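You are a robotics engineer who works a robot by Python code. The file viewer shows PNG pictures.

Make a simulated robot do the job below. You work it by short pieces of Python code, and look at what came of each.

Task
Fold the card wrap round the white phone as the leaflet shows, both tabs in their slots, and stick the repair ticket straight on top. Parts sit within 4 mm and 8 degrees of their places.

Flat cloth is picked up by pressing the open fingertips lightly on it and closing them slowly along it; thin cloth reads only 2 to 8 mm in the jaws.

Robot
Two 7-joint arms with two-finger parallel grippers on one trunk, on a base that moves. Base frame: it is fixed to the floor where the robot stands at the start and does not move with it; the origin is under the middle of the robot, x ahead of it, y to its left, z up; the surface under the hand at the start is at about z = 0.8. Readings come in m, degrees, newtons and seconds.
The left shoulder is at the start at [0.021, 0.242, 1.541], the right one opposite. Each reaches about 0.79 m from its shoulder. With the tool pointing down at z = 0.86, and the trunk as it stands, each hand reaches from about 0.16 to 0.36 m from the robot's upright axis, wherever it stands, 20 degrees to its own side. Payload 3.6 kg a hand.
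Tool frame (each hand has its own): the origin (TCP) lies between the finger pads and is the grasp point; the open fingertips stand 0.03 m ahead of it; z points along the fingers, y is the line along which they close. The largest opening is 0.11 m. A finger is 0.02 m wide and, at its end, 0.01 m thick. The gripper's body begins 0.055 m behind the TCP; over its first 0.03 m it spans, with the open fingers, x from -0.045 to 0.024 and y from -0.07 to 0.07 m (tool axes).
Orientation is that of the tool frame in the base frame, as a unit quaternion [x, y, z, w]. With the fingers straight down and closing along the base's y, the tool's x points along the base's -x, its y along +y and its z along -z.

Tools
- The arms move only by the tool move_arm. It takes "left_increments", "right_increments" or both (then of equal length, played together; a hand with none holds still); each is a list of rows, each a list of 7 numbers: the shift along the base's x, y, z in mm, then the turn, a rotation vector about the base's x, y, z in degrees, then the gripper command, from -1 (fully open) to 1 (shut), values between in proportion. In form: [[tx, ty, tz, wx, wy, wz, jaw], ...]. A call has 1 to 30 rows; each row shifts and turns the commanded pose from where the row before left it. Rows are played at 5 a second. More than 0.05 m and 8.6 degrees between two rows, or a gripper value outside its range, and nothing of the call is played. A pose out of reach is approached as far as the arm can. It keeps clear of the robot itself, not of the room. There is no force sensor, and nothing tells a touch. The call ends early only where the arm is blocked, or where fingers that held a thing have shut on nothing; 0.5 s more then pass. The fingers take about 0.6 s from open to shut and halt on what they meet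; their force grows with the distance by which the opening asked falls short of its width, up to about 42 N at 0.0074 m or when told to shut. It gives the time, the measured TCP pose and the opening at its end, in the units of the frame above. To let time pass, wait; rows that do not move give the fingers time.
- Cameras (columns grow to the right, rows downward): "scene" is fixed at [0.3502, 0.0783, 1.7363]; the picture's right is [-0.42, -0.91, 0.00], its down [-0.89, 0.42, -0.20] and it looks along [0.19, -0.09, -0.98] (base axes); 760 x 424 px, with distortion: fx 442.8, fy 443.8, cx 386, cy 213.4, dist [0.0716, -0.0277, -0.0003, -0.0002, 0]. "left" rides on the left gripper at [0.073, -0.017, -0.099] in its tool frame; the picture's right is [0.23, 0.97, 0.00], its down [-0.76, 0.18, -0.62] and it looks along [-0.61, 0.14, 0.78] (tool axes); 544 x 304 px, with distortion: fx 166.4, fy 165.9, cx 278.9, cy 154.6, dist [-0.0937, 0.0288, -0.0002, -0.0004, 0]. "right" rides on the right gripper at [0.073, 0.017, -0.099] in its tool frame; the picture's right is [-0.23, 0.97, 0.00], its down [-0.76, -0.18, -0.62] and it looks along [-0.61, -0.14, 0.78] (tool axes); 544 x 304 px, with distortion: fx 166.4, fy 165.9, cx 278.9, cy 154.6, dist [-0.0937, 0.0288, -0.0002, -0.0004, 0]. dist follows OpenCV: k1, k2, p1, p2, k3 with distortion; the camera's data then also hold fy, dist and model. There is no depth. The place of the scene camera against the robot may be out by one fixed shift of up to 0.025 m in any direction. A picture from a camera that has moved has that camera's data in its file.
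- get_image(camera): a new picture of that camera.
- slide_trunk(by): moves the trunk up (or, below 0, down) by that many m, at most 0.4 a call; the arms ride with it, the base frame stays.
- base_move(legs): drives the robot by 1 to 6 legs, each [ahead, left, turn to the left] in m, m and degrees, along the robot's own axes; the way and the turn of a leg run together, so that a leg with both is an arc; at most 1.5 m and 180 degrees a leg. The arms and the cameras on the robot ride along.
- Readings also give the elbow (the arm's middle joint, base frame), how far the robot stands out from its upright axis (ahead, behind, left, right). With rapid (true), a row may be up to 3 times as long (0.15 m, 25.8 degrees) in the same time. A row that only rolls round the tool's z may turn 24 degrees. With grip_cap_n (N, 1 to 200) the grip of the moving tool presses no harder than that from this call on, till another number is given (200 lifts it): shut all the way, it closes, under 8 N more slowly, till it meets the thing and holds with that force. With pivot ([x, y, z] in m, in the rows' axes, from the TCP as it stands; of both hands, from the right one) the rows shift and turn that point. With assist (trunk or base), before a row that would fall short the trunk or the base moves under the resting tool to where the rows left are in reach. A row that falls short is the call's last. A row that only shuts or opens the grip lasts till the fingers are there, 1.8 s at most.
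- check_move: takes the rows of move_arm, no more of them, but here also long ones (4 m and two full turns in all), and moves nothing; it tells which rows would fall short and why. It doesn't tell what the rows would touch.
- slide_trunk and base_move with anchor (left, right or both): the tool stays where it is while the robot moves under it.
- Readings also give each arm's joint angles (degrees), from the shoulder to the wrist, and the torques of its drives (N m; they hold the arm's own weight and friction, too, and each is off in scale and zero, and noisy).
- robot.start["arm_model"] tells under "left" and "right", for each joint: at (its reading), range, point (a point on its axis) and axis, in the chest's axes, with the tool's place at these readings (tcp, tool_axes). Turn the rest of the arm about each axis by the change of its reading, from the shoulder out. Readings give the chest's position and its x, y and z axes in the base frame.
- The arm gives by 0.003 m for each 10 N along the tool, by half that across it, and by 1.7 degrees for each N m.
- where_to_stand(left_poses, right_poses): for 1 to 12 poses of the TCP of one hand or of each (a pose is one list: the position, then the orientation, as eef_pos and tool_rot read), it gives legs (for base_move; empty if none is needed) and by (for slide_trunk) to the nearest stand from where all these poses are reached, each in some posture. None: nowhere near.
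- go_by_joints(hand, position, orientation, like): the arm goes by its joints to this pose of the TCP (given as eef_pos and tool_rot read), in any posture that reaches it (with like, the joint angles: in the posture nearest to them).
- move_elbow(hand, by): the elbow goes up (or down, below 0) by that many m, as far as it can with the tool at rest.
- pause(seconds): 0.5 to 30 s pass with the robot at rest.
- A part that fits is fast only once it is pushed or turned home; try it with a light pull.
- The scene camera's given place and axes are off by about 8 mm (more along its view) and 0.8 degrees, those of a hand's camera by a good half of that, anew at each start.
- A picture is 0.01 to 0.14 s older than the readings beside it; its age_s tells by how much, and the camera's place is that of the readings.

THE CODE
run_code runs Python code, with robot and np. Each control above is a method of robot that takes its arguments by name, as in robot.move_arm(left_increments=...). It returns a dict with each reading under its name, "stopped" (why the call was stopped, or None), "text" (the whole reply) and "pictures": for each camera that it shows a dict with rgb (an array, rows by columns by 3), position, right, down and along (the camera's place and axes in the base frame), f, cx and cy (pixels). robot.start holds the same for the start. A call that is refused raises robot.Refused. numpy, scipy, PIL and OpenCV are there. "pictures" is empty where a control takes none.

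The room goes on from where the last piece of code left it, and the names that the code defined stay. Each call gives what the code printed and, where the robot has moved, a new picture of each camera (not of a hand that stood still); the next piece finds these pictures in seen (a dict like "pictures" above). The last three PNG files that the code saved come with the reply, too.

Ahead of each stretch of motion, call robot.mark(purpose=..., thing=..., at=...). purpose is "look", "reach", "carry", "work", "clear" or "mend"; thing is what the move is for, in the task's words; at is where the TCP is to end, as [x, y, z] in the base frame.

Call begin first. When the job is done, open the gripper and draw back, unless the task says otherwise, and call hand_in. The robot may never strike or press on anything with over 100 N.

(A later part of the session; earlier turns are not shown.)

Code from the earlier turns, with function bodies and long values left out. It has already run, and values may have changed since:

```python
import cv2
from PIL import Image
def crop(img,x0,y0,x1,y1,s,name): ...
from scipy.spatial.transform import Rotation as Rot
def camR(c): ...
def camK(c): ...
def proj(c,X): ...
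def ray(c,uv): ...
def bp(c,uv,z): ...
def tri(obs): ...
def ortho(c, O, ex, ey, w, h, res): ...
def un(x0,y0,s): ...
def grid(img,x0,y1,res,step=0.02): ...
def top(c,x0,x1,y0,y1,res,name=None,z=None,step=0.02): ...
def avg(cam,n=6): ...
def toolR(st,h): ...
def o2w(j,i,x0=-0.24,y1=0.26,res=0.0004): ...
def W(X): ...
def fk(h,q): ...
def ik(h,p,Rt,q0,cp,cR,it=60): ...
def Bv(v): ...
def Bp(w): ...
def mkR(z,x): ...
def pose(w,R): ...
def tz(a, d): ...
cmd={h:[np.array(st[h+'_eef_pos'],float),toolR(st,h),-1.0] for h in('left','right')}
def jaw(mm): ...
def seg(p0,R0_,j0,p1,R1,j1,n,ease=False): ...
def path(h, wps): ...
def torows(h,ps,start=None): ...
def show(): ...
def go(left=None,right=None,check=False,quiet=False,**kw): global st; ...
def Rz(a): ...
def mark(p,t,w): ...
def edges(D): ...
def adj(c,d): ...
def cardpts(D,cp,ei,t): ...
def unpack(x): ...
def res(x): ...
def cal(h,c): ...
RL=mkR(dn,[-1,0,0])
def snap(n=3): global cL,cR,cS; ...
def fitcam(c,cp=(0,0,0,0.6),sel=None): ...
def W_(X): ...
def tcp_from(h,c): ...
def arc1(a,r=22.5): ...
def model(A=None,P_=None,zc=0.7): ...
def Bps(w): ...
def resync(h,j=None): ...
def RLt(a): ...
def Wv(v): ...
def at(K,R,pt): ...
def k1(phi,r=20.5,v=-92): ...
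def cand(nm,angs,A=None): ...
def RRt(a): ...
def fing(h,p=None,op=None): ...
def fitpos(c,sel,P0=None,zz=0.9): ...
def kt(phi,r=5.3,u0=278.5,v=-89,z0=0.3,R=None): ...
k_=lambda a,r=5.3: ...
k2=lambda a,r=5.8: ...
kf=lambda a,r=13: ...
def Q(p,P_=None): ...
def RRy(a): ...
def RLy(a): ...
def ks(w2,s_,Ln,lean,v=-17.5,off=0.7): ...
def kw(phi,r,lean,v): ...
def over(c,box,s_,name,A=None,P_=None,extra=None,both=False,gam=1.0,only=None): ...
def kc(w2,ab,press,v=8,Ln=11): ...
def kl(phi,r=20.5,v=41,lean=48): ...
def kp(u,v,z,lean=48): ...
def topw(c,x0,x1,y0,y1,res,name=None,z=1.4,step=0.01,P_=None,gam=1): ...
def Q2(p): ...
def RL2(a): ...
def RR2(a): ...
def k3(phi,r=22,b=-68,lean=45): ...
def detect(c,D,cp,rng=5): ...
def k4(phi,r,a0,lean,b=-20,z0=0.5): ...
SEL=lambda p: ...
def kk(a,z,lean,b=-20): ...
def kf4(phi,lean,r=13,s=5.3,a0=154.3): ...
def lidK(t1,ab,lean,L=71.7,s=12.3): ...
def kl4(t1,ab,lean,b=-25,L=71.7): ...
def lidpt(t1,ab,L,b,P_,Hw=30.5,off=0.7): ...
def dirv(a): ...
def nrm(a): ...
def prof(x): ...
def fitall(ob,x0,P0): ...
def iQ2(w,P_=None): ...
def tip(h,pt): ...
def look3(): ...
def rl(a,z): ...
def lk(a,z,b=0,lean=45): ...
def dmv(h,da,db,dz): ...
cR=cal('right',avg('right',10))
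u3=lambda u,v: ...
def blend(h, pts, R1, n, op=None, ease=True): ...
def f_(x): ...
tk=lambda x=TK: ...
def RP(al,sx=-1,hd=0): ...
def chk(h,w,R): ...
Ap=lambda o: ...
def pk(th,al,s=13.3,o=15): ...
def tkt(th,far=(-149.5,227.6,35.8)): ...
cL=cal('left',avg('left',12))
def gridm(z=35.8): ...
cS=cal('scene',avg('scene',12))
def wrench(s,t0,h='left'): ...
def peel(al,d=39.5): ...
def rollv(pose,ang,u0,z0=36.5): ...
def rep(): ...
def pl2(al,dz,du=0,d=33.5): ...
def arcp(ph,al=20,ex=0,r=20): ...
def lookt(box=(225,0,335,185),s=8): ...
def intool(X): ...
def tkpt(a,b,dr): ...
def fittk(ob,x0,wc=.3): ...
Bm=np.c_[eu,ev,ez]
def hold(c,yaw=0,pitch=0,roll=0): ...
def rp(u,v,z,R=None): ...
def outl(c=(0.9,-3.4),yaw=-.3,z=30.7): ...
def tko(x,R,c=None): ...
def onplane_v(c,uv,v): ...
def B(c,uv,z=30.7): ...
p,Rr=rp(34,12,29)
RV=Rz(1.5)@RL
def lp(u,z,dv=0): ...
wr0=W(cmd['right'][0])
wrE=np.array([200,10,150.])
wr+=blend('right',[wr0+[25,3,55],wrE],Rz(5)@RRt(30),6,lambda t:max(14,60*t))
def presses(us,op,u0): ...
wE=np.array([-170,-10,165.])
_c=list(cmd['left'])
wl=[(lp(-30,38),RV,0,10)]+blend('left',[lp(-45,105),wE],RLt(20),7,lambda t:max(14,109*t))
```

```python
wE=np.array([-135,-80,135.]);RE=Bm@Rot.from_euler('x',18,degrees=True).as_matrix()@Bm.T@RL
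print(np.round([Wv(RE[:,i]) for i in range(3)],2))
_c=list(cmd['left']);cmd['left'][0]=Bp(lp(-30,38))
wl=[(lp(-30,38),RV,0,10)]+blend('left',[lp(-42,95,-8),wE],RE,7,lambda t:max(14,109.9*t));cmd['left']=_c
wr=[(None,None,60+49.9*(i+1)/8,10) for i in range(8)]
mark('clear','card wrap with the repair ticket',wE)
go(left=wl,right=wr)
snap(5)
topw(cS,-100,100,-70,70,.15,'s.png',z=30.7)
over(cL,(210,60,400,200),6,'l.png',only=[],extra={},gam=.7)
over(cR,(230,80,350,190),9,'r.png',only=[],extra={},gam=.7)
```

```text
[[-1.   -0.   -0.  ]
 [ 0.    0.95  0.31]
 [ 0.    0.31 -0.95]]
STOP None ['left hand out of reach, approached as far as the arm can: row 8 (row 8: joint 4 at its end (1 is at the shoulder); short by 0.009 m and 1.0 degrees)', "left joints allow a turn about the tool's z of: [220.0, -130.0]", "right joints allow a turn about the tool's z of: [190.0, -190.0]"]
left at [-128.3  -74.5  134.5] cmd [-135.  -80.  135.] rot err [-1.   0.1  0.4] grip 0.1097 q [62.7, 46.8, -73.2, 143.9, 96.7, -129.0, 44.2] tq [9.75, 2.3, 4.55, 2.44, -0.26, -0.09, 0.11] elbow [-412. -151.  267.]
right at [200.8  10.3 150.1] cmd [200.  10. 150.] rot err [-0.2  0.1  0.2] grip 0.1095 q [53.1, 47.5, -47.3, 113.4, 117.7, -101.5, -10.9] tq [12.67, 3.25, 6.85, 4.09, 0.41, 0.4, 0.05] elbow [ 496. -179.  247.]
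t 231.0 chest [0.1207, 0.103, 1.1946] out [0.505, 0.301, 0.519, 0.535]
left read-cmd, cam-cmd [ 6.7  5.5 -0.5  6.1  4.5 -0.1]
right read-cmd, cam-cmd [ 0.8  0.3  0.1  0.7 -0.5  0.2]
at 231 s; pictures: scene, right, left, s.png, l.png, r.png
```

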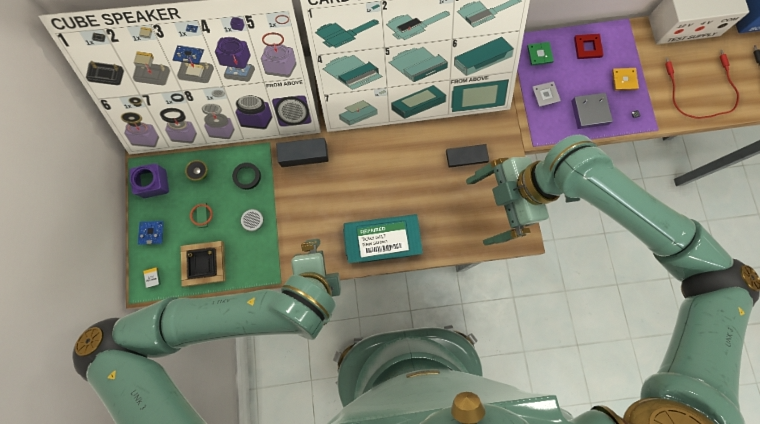

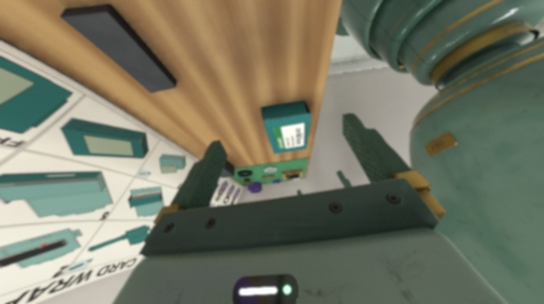

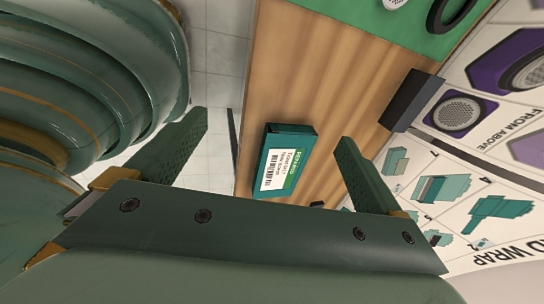

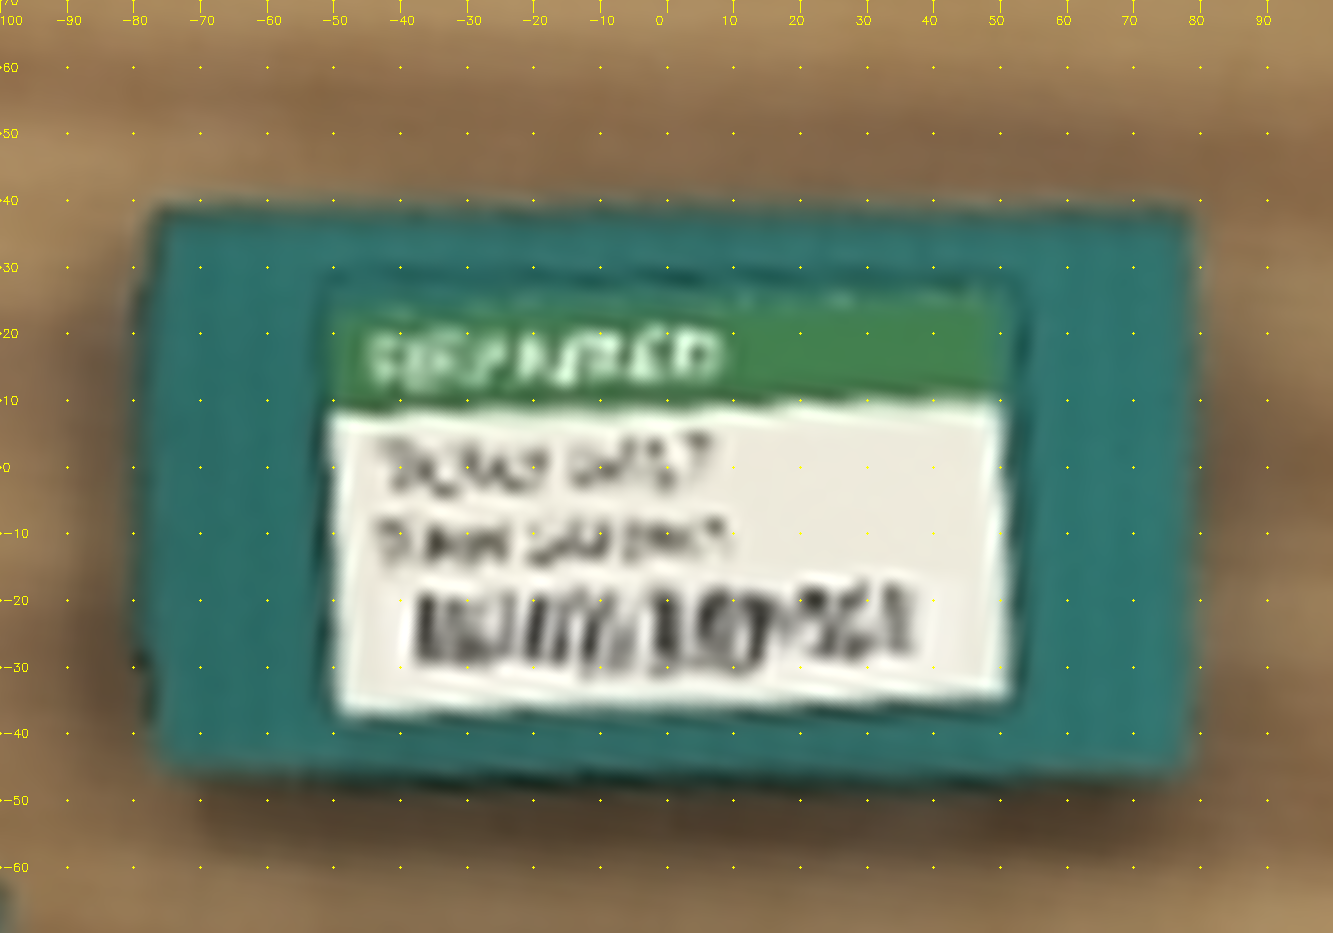

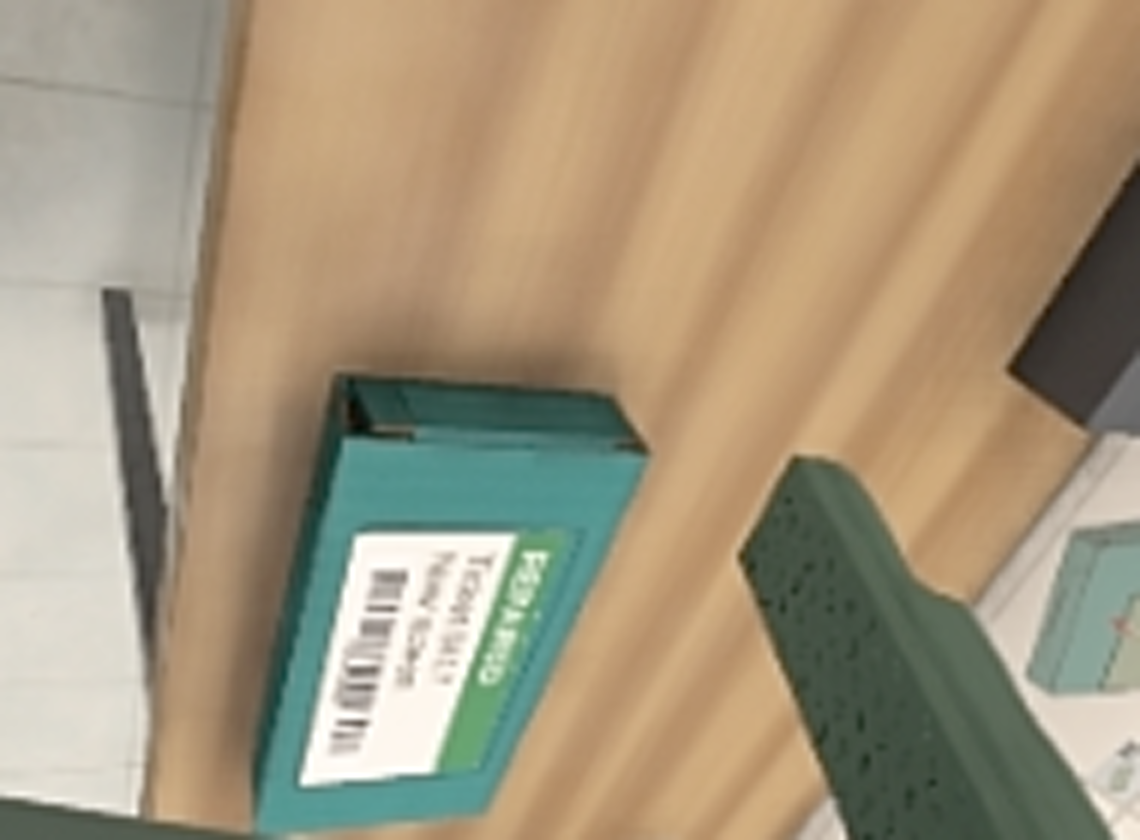

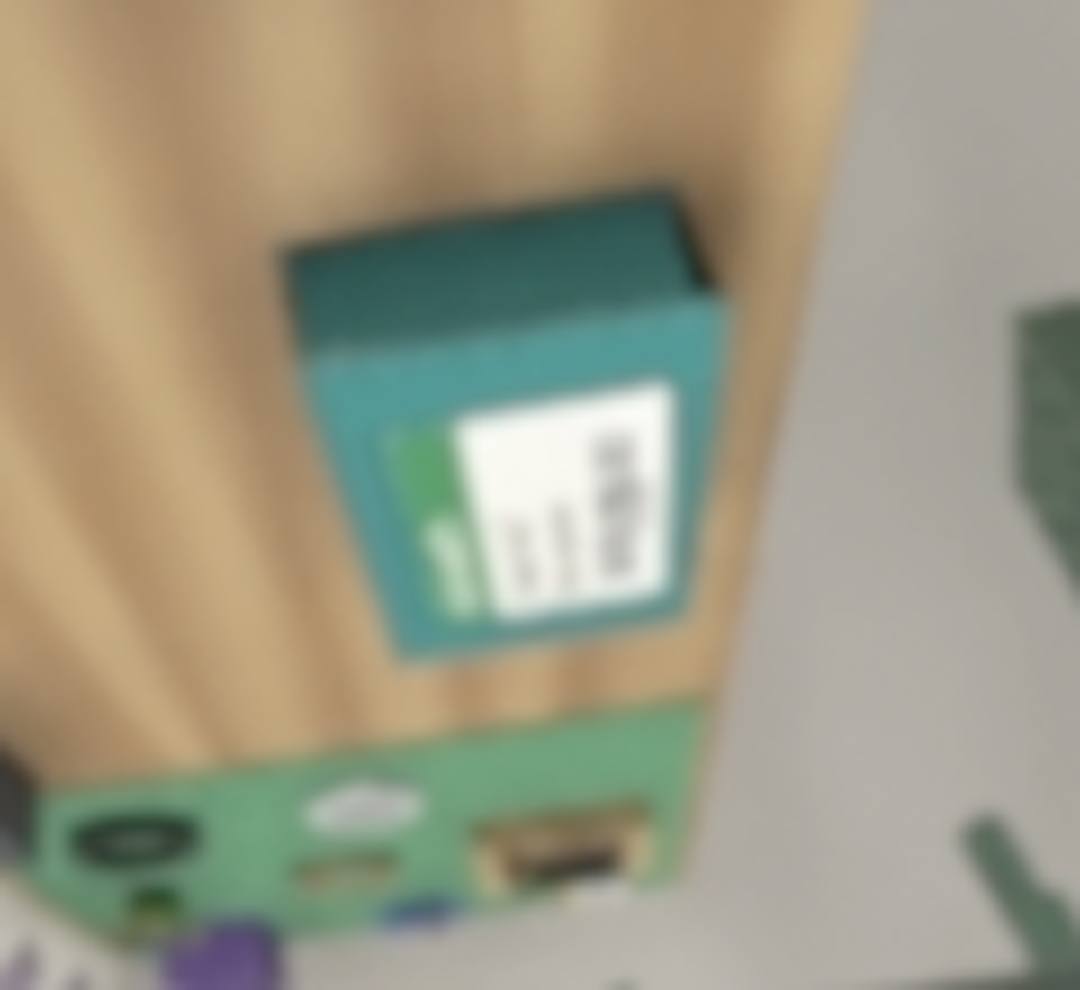

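```python
a=robot.start['pictures']['scene']['rgb'];b=cS['rgb']
Image.fromarray(cv2.resize(np.vstack([a[:320,100:760],np.asarray(b,np.uint8)[:320,100:760]]),None,fx=2,fy=2,interpolation=cv2.INTER_CUBIC)).save('cmp.png')
```

```text
at 231 s; pictures: cmp.png
```

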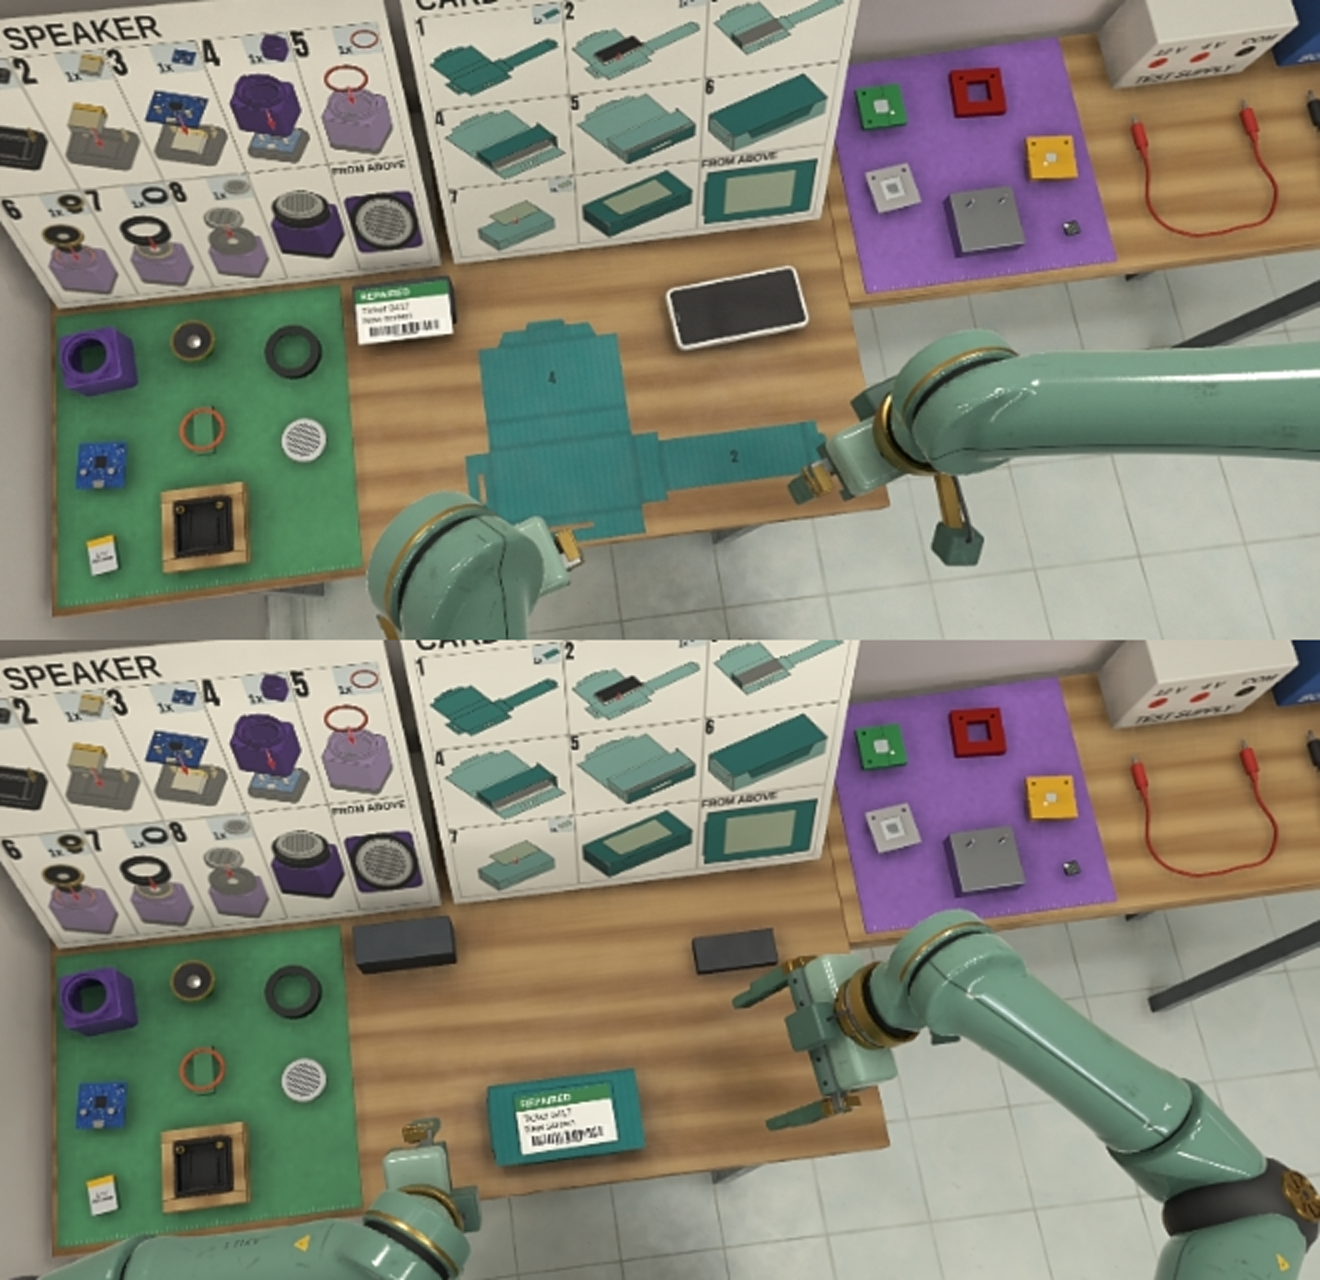

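Request:
hand_in()

```text
Handed in.
```

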